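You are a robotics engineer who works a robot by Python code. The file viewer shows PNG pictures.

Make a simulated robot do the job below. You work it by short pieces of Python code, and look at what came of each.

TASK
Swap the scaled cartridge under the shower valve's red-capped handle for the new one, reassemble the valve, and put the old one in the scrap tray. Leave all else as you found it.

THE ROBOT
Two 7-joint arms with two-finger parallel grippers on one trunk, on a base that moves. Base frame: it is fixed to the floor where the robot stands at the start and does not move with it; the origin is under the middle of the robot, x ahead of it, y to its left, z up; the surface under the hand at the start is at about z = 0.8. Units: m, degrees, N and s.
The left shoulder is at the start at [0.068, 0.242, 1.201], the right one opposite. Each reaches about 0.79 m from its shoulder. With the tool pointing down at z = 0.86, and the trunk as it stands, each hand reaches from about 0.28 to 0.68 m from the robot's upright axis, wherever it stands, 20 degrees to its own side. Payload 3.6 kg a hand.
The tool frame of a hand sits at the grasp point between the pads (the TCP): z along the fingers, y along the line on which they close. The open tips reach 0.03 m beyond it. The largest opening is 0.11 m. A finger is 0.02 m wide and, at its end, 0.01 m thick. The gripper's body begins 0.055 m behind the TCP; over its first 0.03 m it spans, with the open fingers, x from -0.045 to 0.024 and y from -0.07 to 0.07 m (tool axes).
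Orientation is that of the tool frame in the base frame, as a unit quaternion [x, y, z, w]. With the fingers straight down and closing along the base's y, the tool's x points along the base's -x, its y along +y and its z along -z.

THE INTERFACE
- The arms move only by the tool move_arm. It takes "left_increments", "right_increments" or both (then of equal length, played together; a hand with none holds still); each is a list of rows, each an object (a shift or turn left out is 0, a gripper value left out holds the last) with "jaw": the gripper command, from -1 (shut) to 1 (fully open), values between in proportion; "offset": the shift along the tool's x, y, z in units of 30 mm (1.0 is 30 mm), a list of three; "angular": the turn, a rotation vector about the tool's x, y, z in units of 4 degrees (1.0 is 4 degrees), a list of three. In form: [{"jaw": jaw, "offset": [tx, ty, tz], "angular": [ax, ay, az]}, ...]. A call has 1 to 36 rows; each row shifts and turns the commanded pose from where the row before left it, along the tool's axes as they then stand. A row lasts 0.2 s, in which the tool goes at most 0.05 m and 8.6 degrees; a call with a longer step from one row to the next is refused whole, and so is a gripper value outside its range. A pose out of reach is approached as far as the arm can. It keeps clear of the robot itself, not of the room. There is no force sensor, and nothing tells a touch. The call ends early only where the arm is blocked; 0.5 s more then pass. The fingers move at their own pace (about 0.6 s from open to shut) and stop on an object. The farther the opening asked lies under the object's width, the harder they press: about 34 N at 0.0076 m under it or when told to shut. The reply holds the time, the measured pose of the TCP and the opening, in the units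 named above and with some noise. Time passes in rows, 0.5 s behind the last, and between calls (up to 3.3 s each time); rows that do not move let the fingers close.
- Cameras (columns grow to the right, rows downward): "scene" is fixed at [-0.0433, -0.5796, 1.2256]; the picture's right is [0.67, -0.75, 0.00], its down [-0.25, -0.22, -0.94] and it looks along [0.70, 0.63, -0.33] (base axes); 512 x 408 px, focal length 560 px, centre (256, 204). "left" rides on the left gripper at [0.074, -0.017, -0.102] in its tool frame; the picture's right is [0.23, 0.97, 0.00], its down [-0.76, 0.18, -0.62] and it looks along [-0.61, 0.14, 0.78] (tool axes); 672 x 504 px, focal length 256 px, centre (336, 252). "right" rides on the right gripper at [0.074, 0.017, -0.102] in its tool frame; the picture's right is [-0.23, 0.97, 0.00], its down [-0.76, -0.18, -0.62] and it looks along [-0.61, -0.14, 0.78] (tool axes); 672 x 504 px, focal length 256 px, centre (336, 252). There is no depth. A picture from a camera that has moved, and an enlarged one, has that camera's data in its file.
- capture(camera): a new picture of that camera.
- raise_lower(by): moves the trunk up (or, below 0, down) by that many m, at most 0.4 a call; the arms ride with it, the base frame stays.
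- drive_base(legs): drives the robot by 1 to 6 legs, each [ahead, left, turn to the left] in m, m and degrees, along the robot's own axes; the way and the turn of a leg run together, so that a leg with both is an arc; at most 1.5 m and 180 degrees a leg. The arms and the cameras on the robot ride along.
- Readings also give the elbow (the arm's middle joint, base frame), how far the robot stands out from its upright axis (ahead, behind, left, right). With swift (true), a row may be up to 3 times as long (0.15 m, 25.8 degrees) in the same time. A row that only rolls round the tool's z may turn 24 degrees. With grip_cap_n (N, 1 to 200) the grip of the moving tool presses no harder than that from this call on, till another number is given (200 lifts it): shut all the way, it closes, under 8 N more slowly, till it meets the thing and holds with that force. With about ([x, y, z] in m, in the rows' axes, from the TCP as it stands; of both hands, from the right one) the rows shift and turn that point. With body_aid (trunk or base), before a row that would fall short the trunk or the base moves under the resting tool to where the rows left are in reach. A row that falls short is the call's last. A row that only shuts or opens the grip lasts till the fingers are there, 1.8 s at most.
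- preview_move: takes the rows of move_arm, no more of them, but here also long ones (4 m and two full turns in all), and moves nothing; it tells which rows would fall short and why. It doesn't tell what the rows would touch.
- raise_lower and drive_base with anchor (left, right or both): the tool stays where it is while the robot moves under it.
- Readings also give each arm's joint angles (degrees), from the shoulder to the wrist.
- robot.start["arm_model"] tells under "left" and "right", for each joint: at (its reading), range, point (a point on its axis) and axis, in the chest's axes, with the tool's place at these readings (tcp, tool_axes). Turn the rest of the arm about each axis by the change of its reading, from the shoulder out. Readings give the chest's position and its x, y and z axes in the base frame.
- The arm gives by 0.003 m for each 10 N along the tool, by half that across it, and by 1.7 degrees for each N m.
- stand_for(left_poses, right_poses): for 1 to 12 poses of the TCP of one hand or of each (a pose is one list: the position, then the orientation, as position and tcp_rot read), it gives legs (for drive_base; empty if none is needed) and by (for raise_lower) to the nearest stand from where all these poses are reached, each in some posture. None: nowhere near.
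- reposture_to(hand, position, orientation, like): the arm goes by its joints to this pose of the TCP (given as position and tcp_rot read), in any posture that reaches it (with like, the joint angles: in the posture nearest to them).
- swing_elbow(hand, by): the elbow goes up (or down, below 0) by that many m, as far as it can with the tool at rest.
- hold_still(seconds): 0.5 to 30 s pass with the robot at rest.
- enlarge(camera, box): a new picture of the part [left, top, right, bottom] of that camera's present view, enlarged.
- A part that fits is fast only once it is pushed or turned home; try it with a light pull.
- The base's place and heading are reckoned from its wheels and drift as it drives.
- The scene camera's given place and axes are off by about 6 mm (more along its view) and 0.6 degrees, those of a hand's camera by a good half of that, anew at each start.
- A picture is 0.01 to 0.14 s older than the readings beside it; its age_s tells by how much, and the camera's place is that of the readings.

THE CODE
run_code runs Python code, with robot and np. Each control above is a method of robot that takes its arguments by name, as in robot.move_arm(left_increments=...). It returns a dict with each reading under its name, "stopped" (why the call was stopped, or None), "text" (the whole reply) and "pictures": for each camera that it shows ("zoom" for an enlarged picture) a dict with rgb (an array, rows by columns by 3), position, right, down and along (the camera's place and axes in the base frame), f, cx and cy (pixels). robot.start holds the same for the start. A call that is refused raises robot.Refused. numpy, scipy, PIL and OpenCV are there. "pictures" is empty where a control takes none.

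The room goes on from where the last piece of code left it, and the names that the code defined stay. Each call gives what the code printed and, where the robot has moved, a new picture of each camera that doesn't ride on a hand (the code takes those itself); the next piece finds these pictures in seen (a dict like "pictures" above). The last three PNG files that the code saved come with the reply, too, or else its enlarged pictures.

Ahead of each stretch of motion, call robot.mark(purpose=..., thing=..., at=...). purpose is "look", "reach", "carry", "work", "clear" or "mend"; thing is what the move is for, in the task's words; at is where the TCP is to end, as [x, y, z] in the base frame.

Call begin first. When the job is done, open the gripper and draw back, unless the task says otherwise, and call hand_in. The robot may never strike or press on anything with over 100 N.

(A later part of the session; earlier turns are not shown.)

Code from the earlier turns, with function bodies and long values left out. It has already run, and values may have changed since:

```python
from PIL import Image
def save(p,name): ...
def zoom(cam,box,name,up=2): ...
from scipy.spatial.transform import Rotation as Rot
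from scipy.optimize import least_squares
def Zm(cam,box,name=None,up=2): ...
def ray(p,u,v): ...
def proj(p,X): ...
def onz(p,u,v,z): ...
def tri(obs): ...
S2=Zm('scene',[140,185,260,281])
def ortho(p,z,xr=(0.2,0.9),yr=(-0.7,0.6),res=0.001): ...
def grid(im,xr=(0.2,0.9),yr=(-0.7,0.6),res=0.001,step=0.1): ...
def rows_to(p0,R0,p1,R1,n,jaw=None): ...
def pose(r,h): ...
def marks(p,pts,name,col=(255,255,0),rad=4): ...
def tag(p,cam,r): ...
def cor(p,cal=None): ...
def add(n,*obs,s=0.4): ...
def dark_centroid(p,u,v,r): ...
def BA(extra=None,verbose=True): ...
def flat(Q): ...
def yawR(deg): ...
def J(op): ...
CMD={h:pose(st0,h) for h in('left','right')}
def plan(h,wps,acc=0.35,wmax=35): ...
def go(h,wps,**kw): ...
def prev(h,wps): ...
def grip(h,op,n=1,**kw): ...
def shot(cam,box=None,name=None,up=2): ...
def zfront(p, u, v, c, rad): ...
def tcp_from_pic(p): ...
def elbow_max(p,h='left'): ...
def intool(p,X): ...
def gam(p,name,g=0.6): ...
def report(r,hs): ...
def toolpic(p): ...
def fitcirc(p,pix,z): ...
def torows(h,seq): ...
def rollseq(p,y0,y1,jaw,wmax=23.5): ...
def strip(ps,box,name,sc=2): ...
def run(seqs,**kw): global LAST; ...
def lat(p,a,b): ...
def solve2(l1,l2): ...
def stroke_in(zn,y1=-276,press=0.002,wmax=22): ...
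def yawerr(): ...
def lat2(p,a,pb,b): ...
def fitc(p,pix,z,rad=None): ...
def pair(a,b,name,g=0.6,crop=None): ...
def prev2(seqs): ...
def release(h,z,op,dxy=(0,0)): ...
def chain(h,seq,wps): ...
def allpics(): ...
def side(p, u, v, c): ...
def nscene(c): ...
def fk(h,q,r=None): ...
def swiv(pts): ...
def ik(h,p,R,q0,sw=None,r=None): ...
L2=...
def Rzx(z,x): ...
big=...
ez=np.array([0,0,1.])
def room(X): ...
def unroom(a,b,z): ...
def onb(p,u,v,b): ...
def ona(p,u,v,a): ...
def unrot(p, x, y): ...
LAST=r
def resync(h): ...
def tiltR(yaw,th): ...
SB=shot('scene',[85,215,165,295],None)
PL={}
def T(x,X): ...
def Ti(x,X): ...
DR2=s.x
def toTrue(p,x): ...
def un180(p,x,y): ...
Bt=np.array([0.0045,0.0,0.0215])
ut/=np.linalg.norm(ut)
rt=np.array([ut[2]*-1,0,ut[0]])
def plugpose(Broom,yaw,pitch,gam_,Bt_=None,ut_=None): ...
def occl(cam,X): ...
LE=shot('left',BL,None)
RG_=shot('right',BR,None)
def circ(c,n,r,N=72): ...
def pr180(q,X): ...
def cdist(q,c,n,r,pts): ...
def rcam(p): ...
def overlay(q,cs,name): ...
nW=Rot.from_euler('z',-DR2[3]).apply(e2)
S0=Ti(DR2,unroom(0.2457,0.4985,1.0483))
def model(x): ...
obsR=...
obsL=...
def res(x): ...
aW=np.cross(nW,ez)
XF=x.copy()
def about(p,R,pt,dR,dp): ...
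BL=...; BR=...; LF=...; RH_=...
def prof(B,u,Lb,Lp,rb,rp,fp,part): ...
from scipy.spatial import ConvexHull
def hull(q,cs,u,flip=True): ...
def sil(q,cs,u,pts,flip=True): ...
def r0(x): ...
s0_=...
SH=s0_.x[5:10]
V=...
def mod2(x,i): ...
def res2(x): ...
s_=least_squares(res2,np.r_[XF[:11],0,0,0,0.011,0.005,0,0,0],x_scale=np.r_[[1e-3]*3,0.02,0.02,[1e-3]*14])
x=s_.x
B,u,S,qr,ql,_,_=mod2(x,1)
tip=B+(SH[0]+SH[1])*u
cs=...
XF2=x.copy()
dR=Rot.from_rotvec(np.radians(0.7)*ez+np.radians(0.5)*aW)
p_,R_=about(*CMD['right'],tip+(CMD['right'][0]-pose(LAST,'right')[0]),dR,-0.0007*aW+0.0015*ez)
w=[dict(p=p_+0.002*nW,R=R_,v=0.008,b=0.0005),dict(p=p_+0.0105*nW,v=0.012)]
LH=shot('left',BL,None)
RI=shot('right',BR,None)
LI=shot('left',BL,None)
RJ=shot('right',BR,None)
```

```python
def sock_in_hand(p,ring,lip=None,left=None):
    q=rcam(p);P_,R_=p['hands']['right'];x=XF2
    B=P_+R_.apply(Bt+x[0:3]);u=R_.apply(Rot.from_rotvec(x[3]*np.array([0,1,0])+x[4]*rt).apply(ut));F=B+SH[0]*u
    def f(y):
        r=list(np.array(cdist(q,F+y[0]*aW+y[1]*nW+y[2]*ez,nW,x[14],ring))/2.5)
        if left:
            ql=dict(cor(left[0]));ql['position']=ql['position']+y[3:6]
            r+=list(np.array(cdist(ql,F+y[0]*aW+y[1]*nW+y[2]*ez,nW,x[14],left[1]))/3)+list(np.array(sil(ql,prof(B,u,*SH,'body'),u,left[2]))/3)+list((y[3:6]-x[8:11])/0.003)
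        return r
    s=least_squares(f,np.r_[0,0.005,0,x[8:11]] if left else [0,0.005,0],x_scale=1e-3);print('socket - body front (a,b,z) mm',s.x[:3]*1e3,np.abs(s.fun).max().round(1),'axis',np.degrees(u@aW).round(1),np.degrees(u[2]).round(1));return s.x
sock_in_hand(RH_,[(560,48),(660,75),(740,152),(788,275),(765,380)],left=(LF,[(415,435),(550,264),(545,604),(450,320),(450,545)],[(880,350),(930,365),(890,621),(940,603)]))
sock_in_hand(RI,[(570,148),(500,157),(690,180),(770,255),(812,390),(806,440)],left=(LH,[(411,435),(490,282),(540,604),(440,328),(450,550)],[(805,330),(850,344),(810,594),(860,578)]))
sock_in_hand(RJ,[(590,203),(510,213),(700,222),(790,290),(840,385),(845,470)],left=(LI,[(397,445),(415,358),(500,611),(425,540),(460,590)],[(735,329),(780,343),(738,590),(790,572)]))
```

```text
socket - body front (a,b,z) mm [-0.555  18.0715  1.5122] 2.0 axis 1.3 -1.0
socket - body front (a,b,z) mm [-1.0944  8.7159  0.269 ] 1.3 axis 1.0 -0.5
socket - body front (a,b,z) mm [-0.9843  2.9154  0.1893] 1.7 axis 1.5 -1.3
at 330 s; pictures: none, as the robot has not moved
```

```python
P_,R0_=CMD['right'];tipc=P_+R0_.apply(Bt+0.03*ut)
p_,R_=about(P_,R0_,tipc,Rot.from_rotvec(np.radians(0.8)*ez+np.radians(0.5)*aW),-0.0007*aW+0.003*nW)
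go('right',[dict(p=p_,R=R_,v=0.008)])
LJ=shot('left',BL,None);big(LJ,'a.png',rot=180,k=1)
RK=shot('right',BR,None);big(RK,'b.png',rot=180,k=1)
print('advance',(pose(LAST,'right')[0]-V[1][2][0])@nW)
```

```text
t 330.4 right at [0.3494 0.3894 1.0685] err mm [ 1.2 -4.6 -0.7] rot err [-0.43  0.21 -0.96] open 0.0144 elbow [0.3225, 0.0526, 1.3034] out [0.71, 0.328, 0.34, 0.398] chest z 1.2067
   chest [-0.0637, -0.165, 1.2067] roll 0.0004
   q [[120.7, 18.2, -134.2, 71.0, -124.7, 75.9, -153.9]]
advance 0.01898359085702735
at 330 s; pictures: scene, a.png, b.png
```

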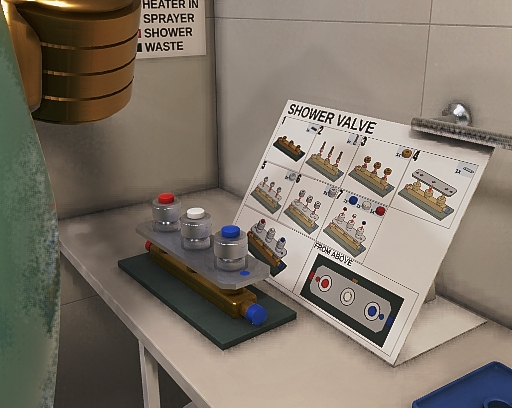

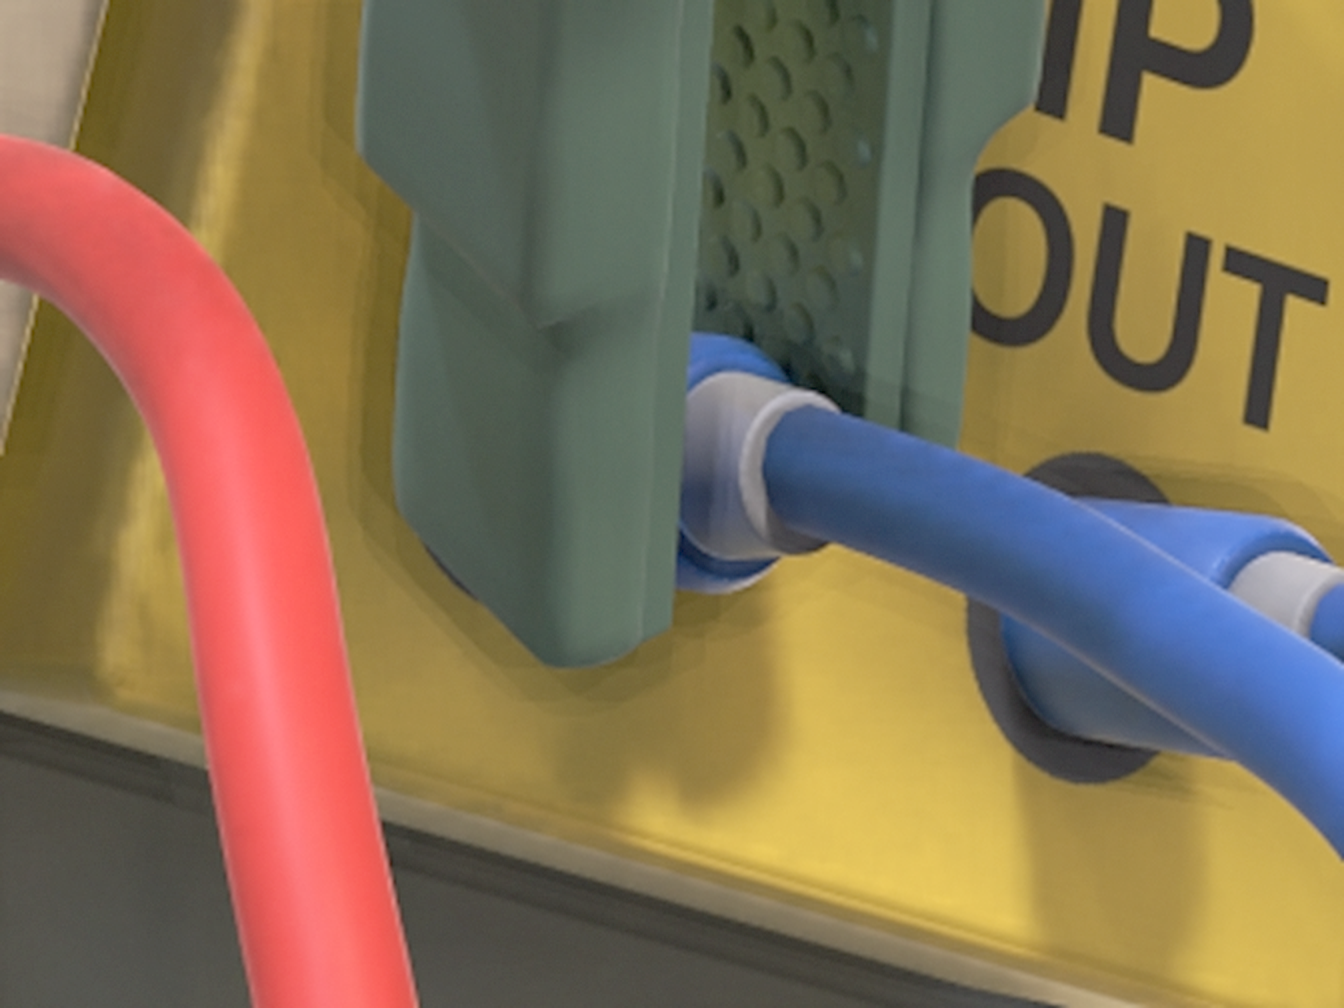

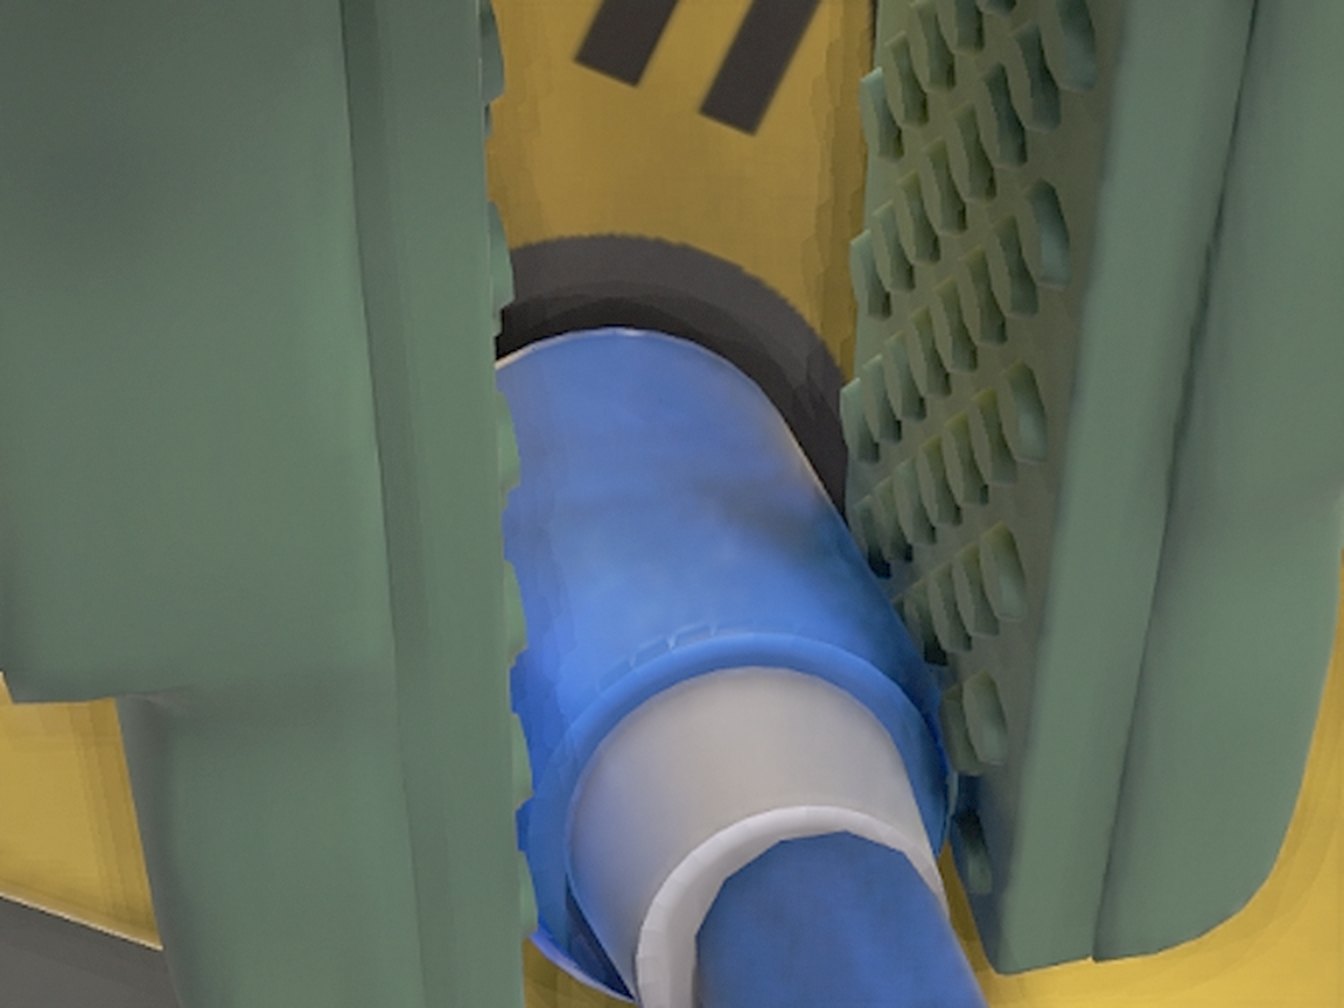

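```python
sock_in_hand(RK,[(610,235),(520,246),(720,256),(790,302),(838,370)],left=(LJ,[(430,553),(470,594)],[(712,334),(757,348),(714,594),(765,576)]))
go('right',[dict(p=CMD['right'][0]+0.0022*nW,v=0.008)])
LK=shot('left',BL,None);RL=shot('right',BR,None)
def pair180(a,b,name,crop):
    ims=[np.asarray(x['rgb'])[::-1,::-1][crop[1]:crop[3],crop[0]:crop[2]] for x in (a,b)]
    im=np.concatenate(ims,1).astype(float);Image.fromarray((255*(im/255)**0.6).astype(np.uint8)).save(name)
pair180(LJ,LK,'a.png',[350,200,1100,800]);pair180(RK,RL,'b.png',[400,0,1000,600])
print('advance',(pose(LAST,'right')[0]-V[1][2][0])@nW)
```

```text
socket - body front (a,b,z) mm [-1.0341 -0.6453  0.171 ] 1.8 axis 1.0 -0.7
t 331.1 right at [0.3494 0.3917 1.0689] err mm [ 0.7 -4.4 -0.3] rot err [-0.43  0.21 -0.96] open 0.0144 elbow [0.3215, 0.052, 1.3048] out [0.711, 0.328, 0.34, 0.397] chest z 1.2068
   chest [-0.0637, -0.1652, 1.2068] roll 0.0004
   q [[120.6, 18.1, -134.2, 70.7, -124.6, 75.8, -154.0]]
advance 0.021217075299968486
at 331 s; pictures: scene, a.png, b.png
```

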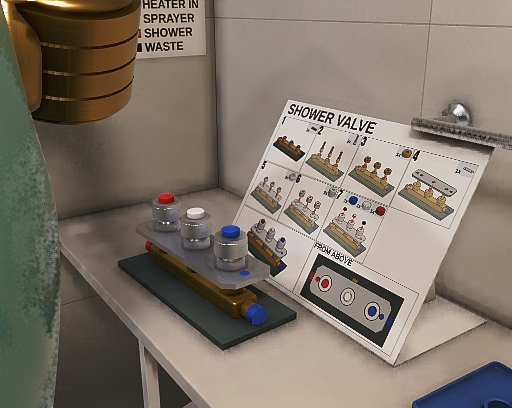

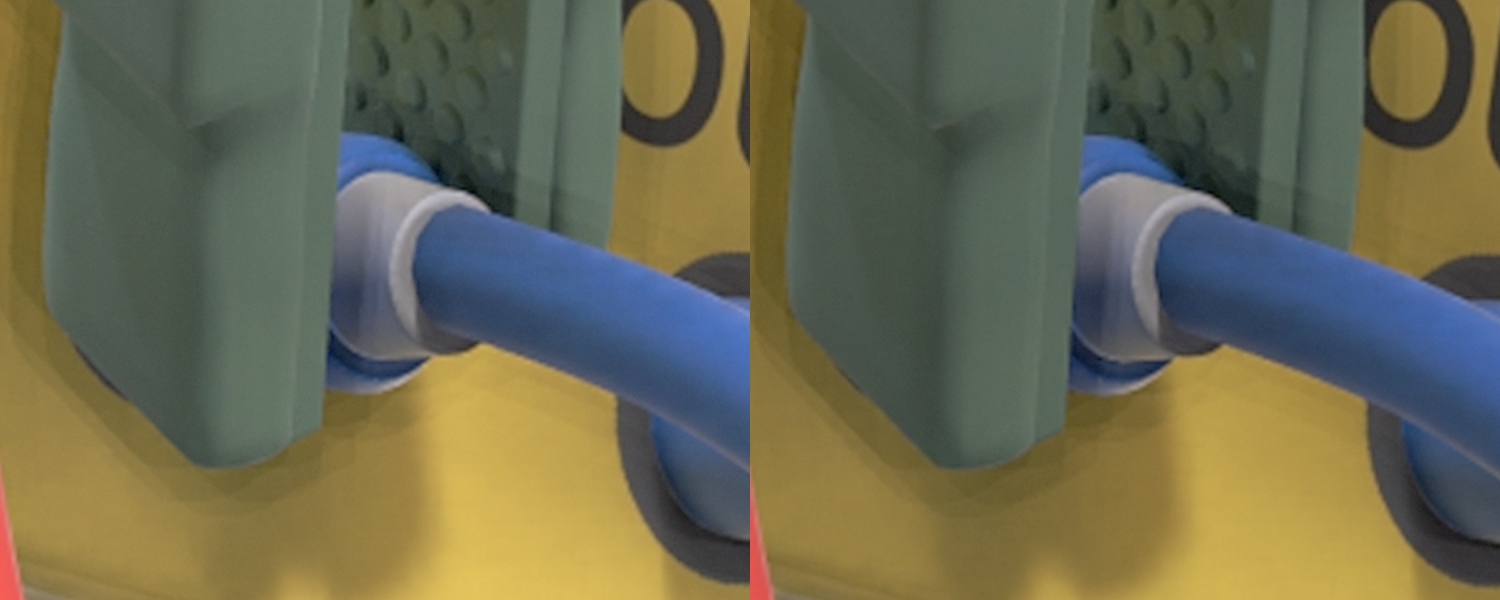

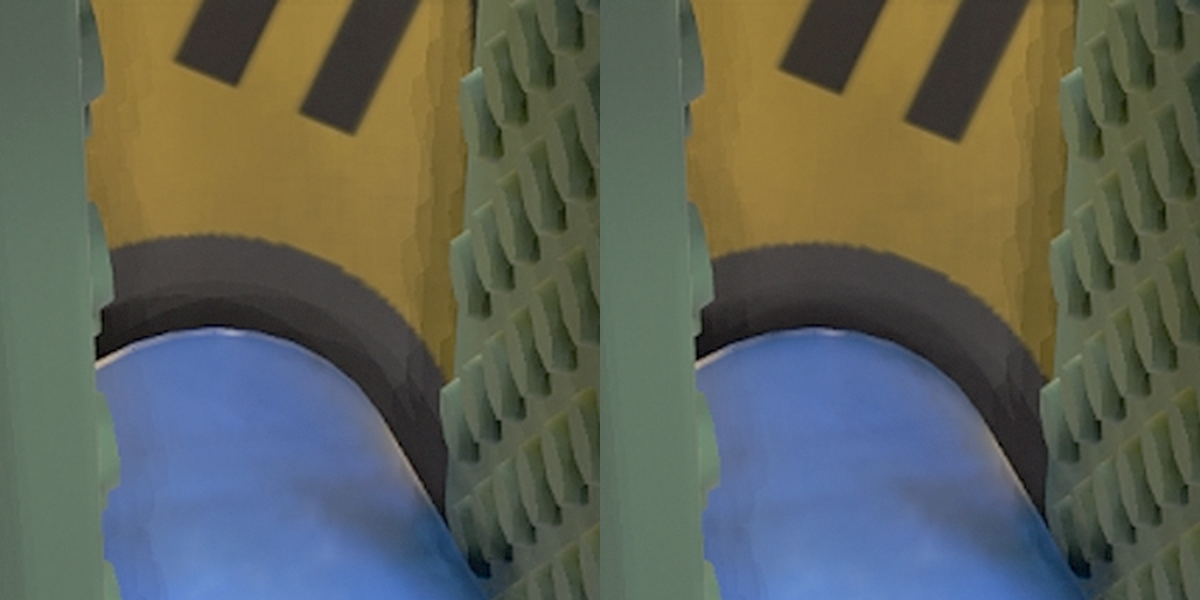

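```python
go('right',[dict(p=CMD['right'][0]+0.0018*nW,v=0.008)])
LM=shot('left',BL,None);RM=shot('right',BR,None)
pair180(LK,LM,'a.png',[350,200,1100,800]);pair180(RL,RM,'b.png',[400,0,1000,600])
print('advance',(pose(LAST,'right')[0]-V[1][2][0])@nW)
```

```text
t 331.7 right at [0.3493 0.392  1.0691] err mm [ 0.1 -5.8 -0.1] rot err [-0.68  0.49 -0.97] open 0.0144 elbow [0.3185, 0.0559, 1.3028] out [0.711, 0.328, 0.34, 0.396] chest z 1.2062
   chest [-0.0632, -0.167, 1.2062] roll 0.0004
   q [[120.4, 17.8, -134.0, 69.9, -124.0, 76.0, -154.8]]
advance 0.021484524002338187
at 332 s; pictures: scene, a.png, b.png
```

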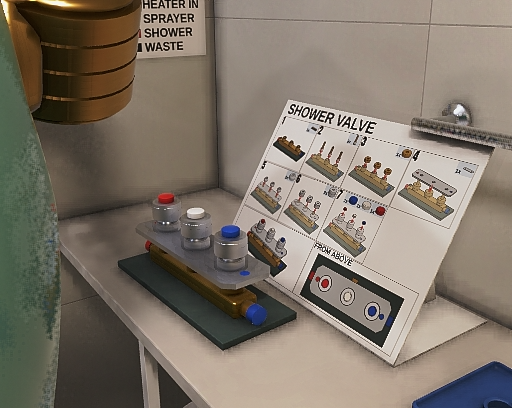

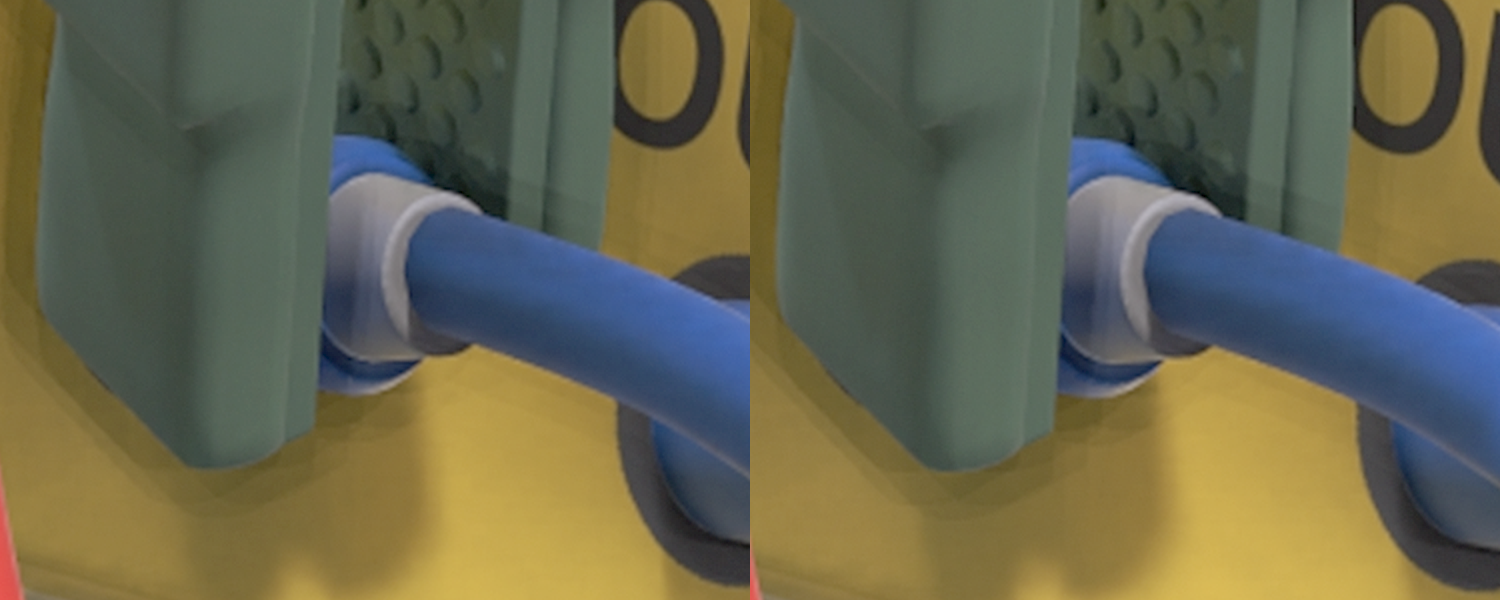

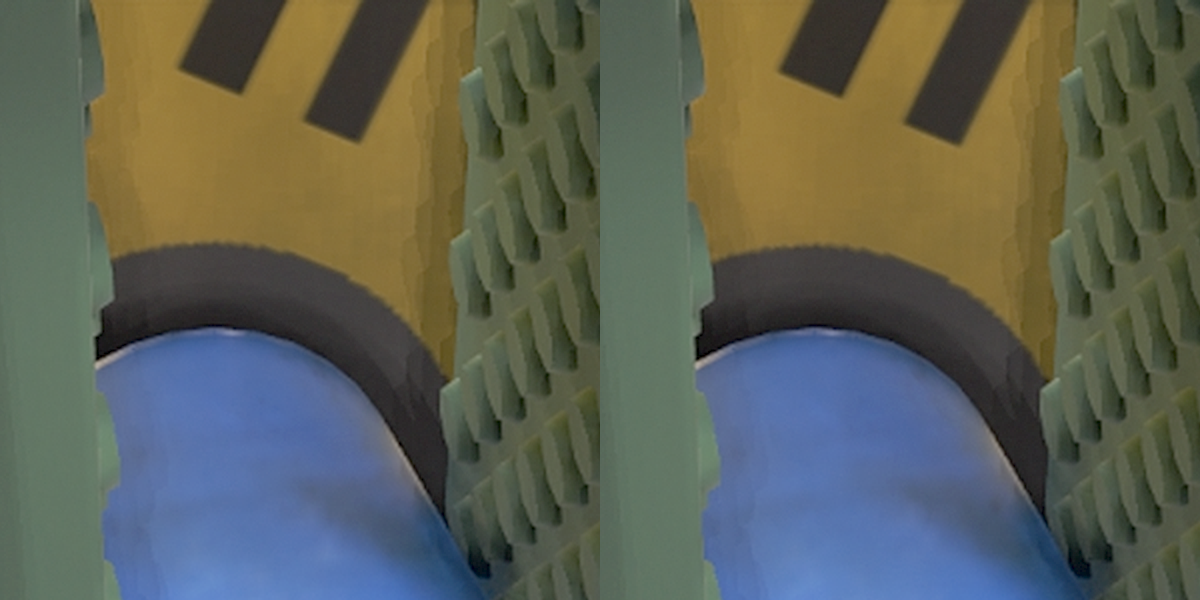

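```python
P_,R_=CMD['right'];pz=P_-0.0058*nW;zt=R_.apply([0,0,1])
robot.mark(purpose='clear',thing='plug of the blue hose',at=list(pz-0.04*zt-0.09*nW))
s=chain('right',[(P_-0.003*nW,R_,-1.0),(pz,R_,-1.0),(pz,R_,-1.0),(pz,R_,J(0.026)),(pz,R_,J(0.026))],[dict(p=pz-0.035*zt-0.004*nW,v=0.05,b=0.012),dict(p=pz-0.04*zt-0.09*nW,v=0.1,op=0.05)])
if 'every row is in reach' in prev2({'right':s}):
    run({'right':s})
    LN=shot('left',[262,85,362,160],None);big(LN,'a.png',rot=180,k=1)
    RN=shot('right',None,None);big(RN,'b.png',rot=180)
    LO=shot('left',None,None);big(LO,'c.png',rot=180)
```

```text
every row is in reach
t 335.7 right at [0.302  0.2888 1.0981] err mm [-1.6  0.8  0.6] rot err [ 0.32 -0.01 -0.07] open 0.0506 elbow [0.3486, 0.0007, 1.3655] out [0.602, 0.328, 0.34, 0.432] chest z 1.2052
   chest [-0.0639, -0.1646, 1.2052] roll 0.0001
   q [[135.7, 25.5, -136.1, 104.4, -131.5, 85.9, -139.4]]
at 336 s; pictures: scene, a.png, b.png, c.png
```

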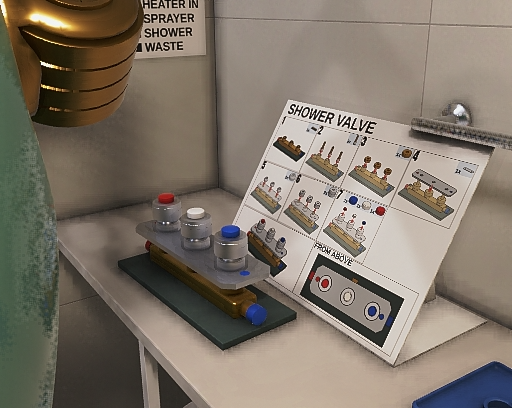

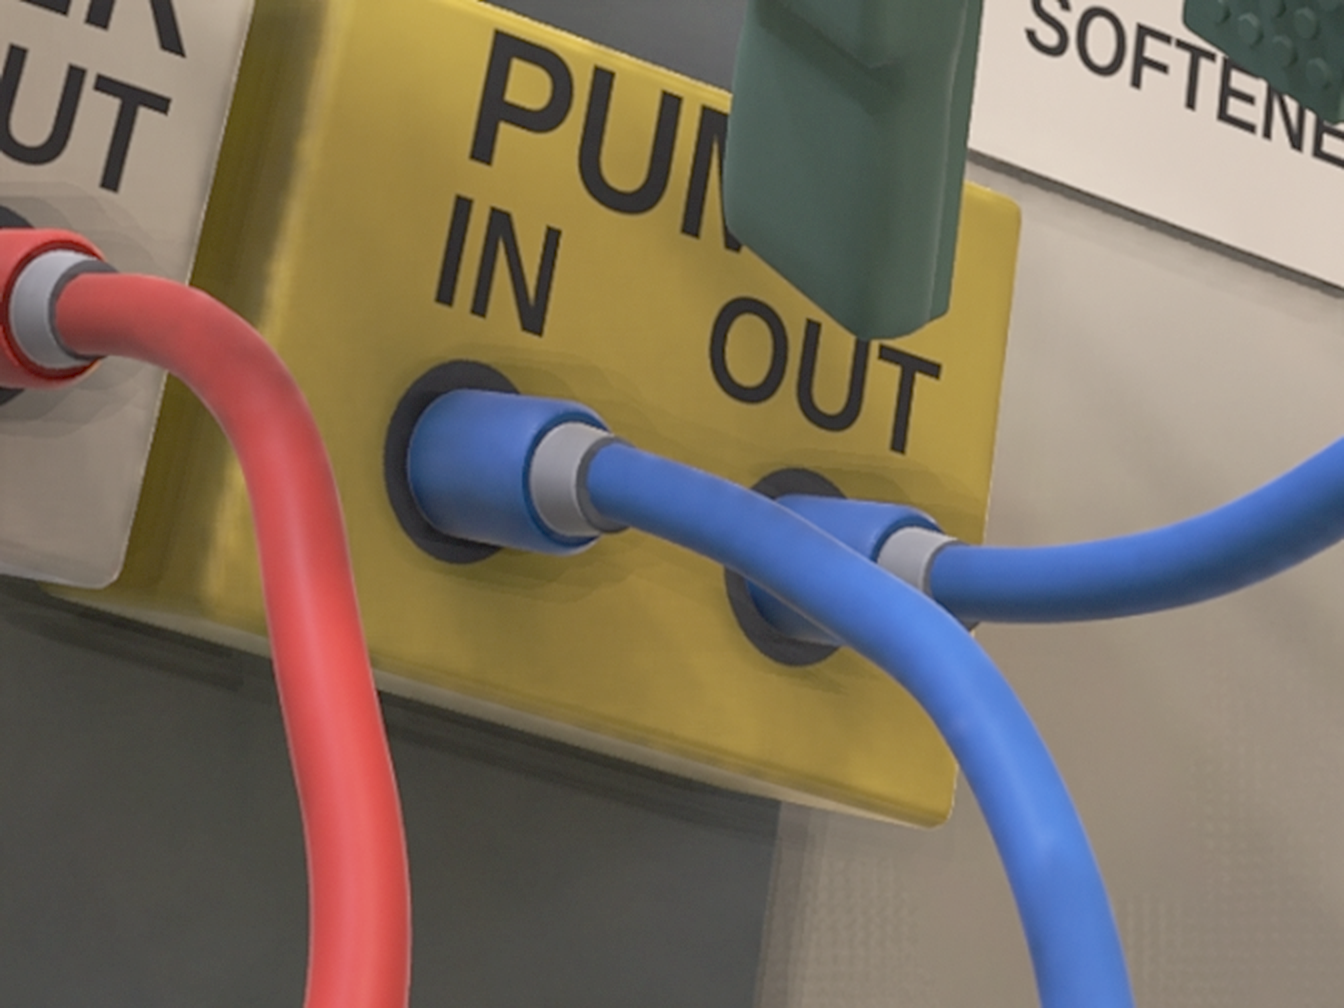

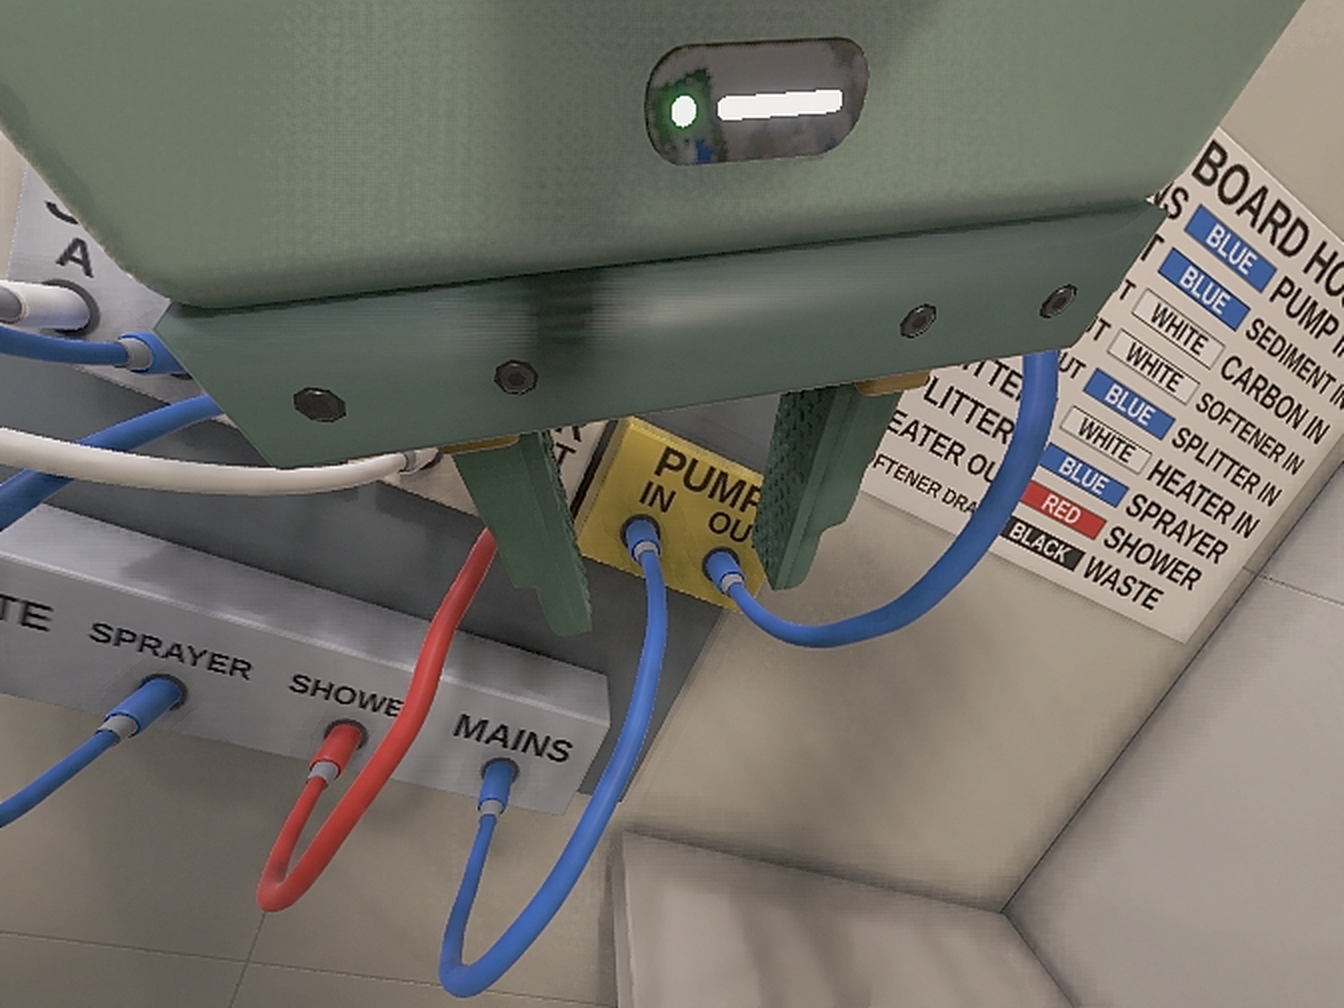

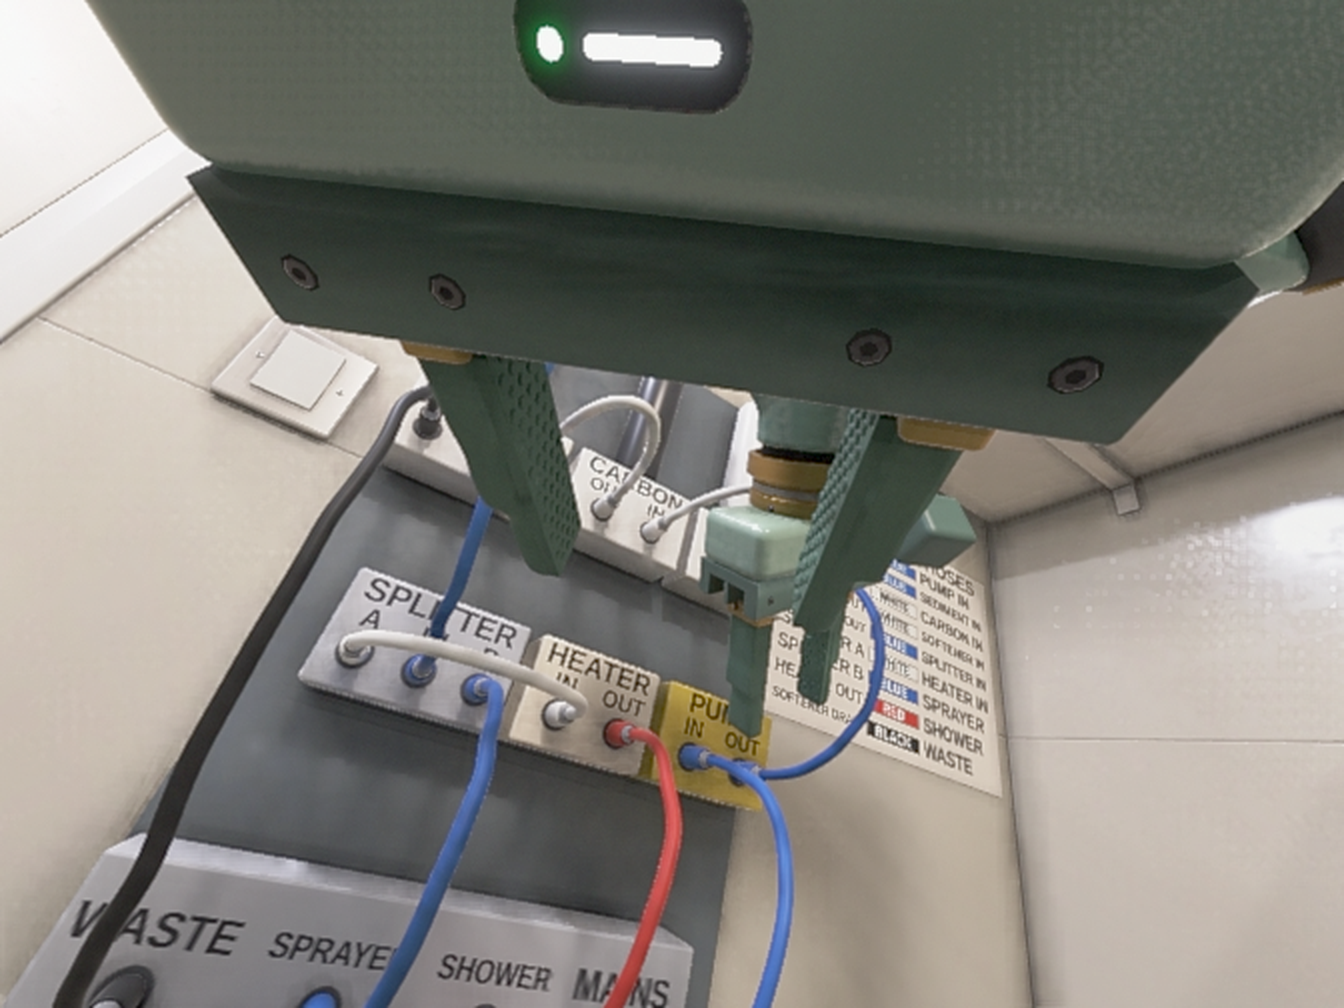

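```python
P_,R_=CMD['right'];pe=P_-0.10*nW+0.09*aW
s=plan('right',[dict(p=pe,R=Rot.from_rotvec(np.radians(20)*nW)*R_,v=0.12,op=0.07)])
q=LAST['right_joint angles'];q,e=ik('right',s[-1][0],s[-1][1],q);print(room(T(DR2,fk('right',q)[2][3])),room(T(DR2,pe)))
if 'every row is in reach' in prev2({'right':s}):
    robot.mark(purpose='clear',thing='wall panel of the blue hose',at=list(pe))
    run({'right':s})
    LP=shot('left',[230,80,520,330],None);big(LP,'a.png',rot=180,k=1)
    S6=shot('scene',[140,185,260,281],None);pair(S2,S6,'b.png',crop=[80,40,950,800])
    S7=shot('scene',[105,180,305,360],None);gam(S7,'c.png')
```

```text
[ 0.4805 -0.0388  1.3118] [0.3072 0.2571 1.0959]
every row is in reach
t 337.9 right at [0.3677 0.1706 1.0992] err mm [0.6 1.2 1.7] rot err [0.23 0.09 0.33] open 0.0696 elbow [0.4737, -0.1581, 1.2947] out [0.503, 0.328, 0.34, 0.593] chest z 1.2067
   chest [-0.0634, -0.1645, 1.2067] roll 0.0002
   q [[142.6, 66.3, -131.3, 128.2, -136.2, 85.9, -147.3]]
at 338 s; pictures: scene, a.png, b.png, c.png
```

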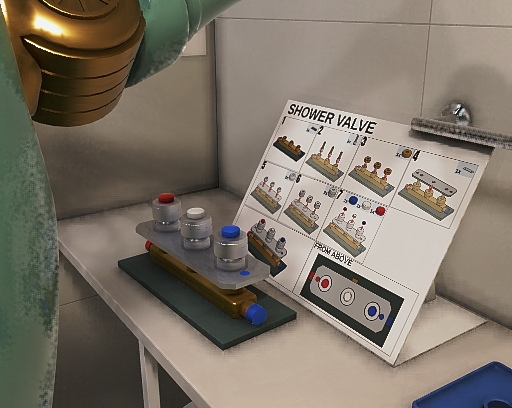

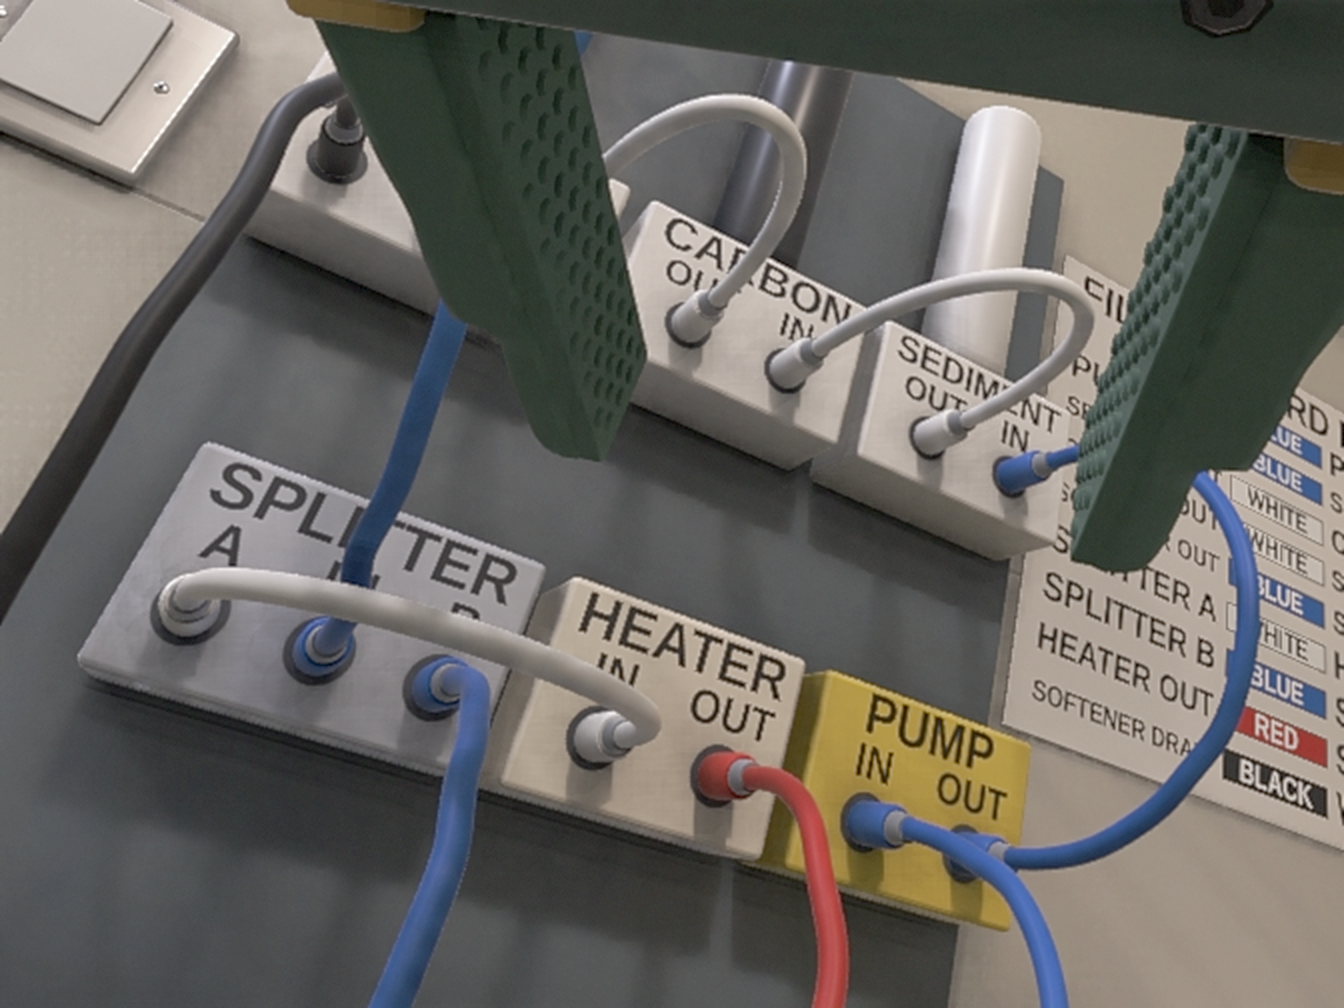

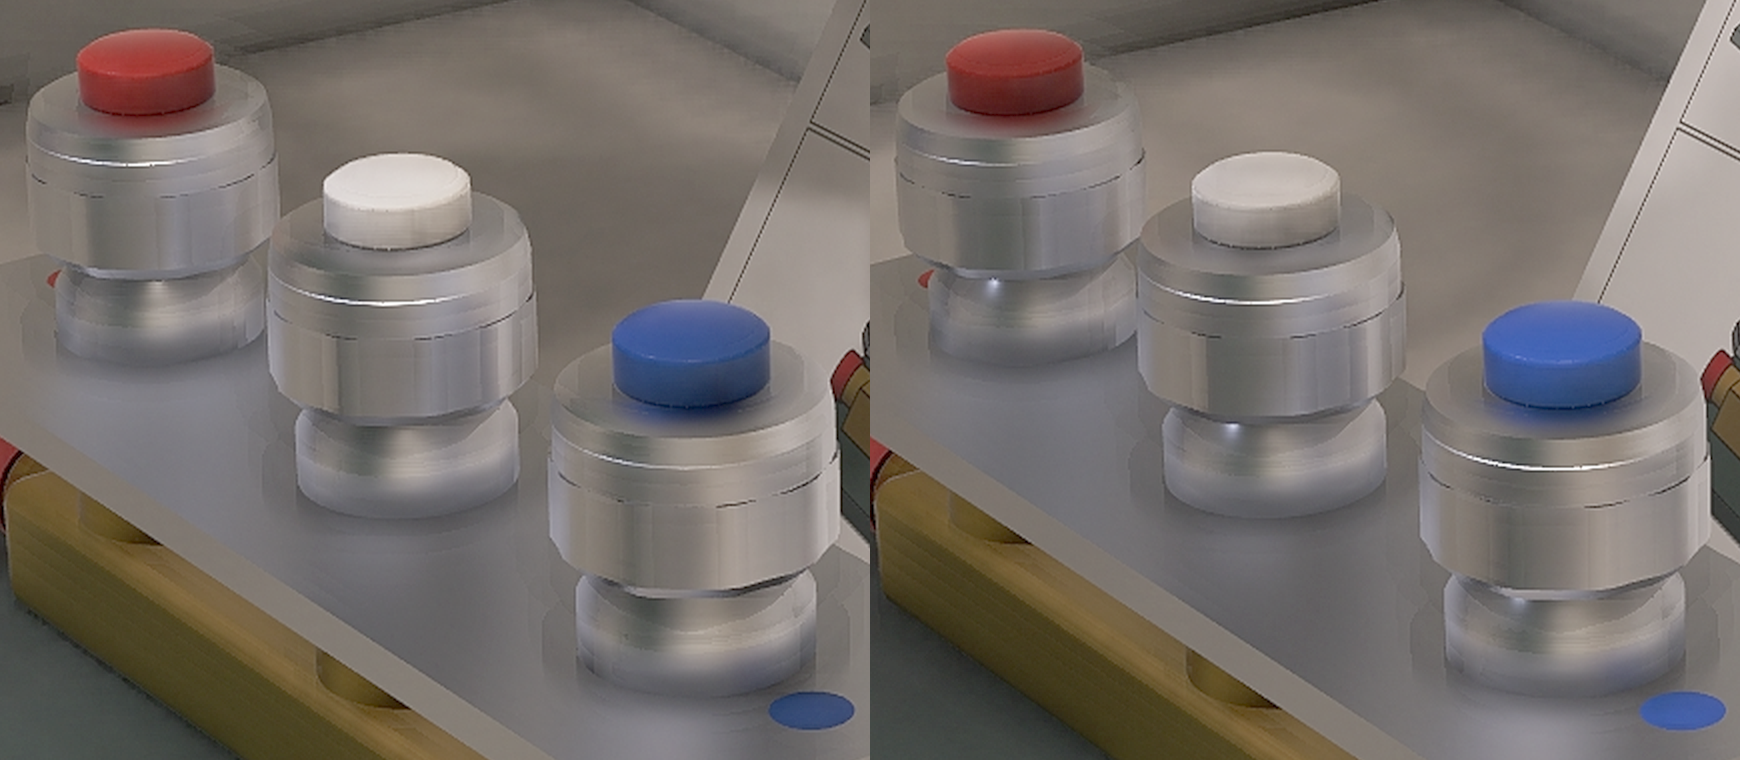

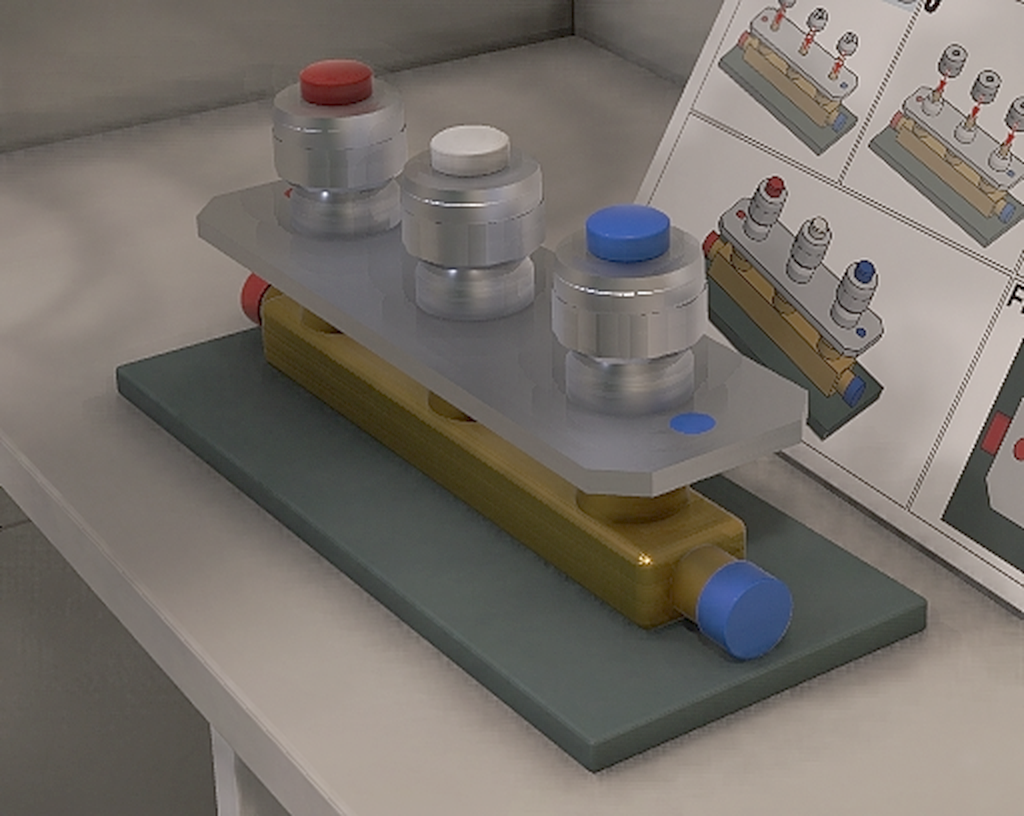

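Request:
hand_in()

```text
Handed in.
```

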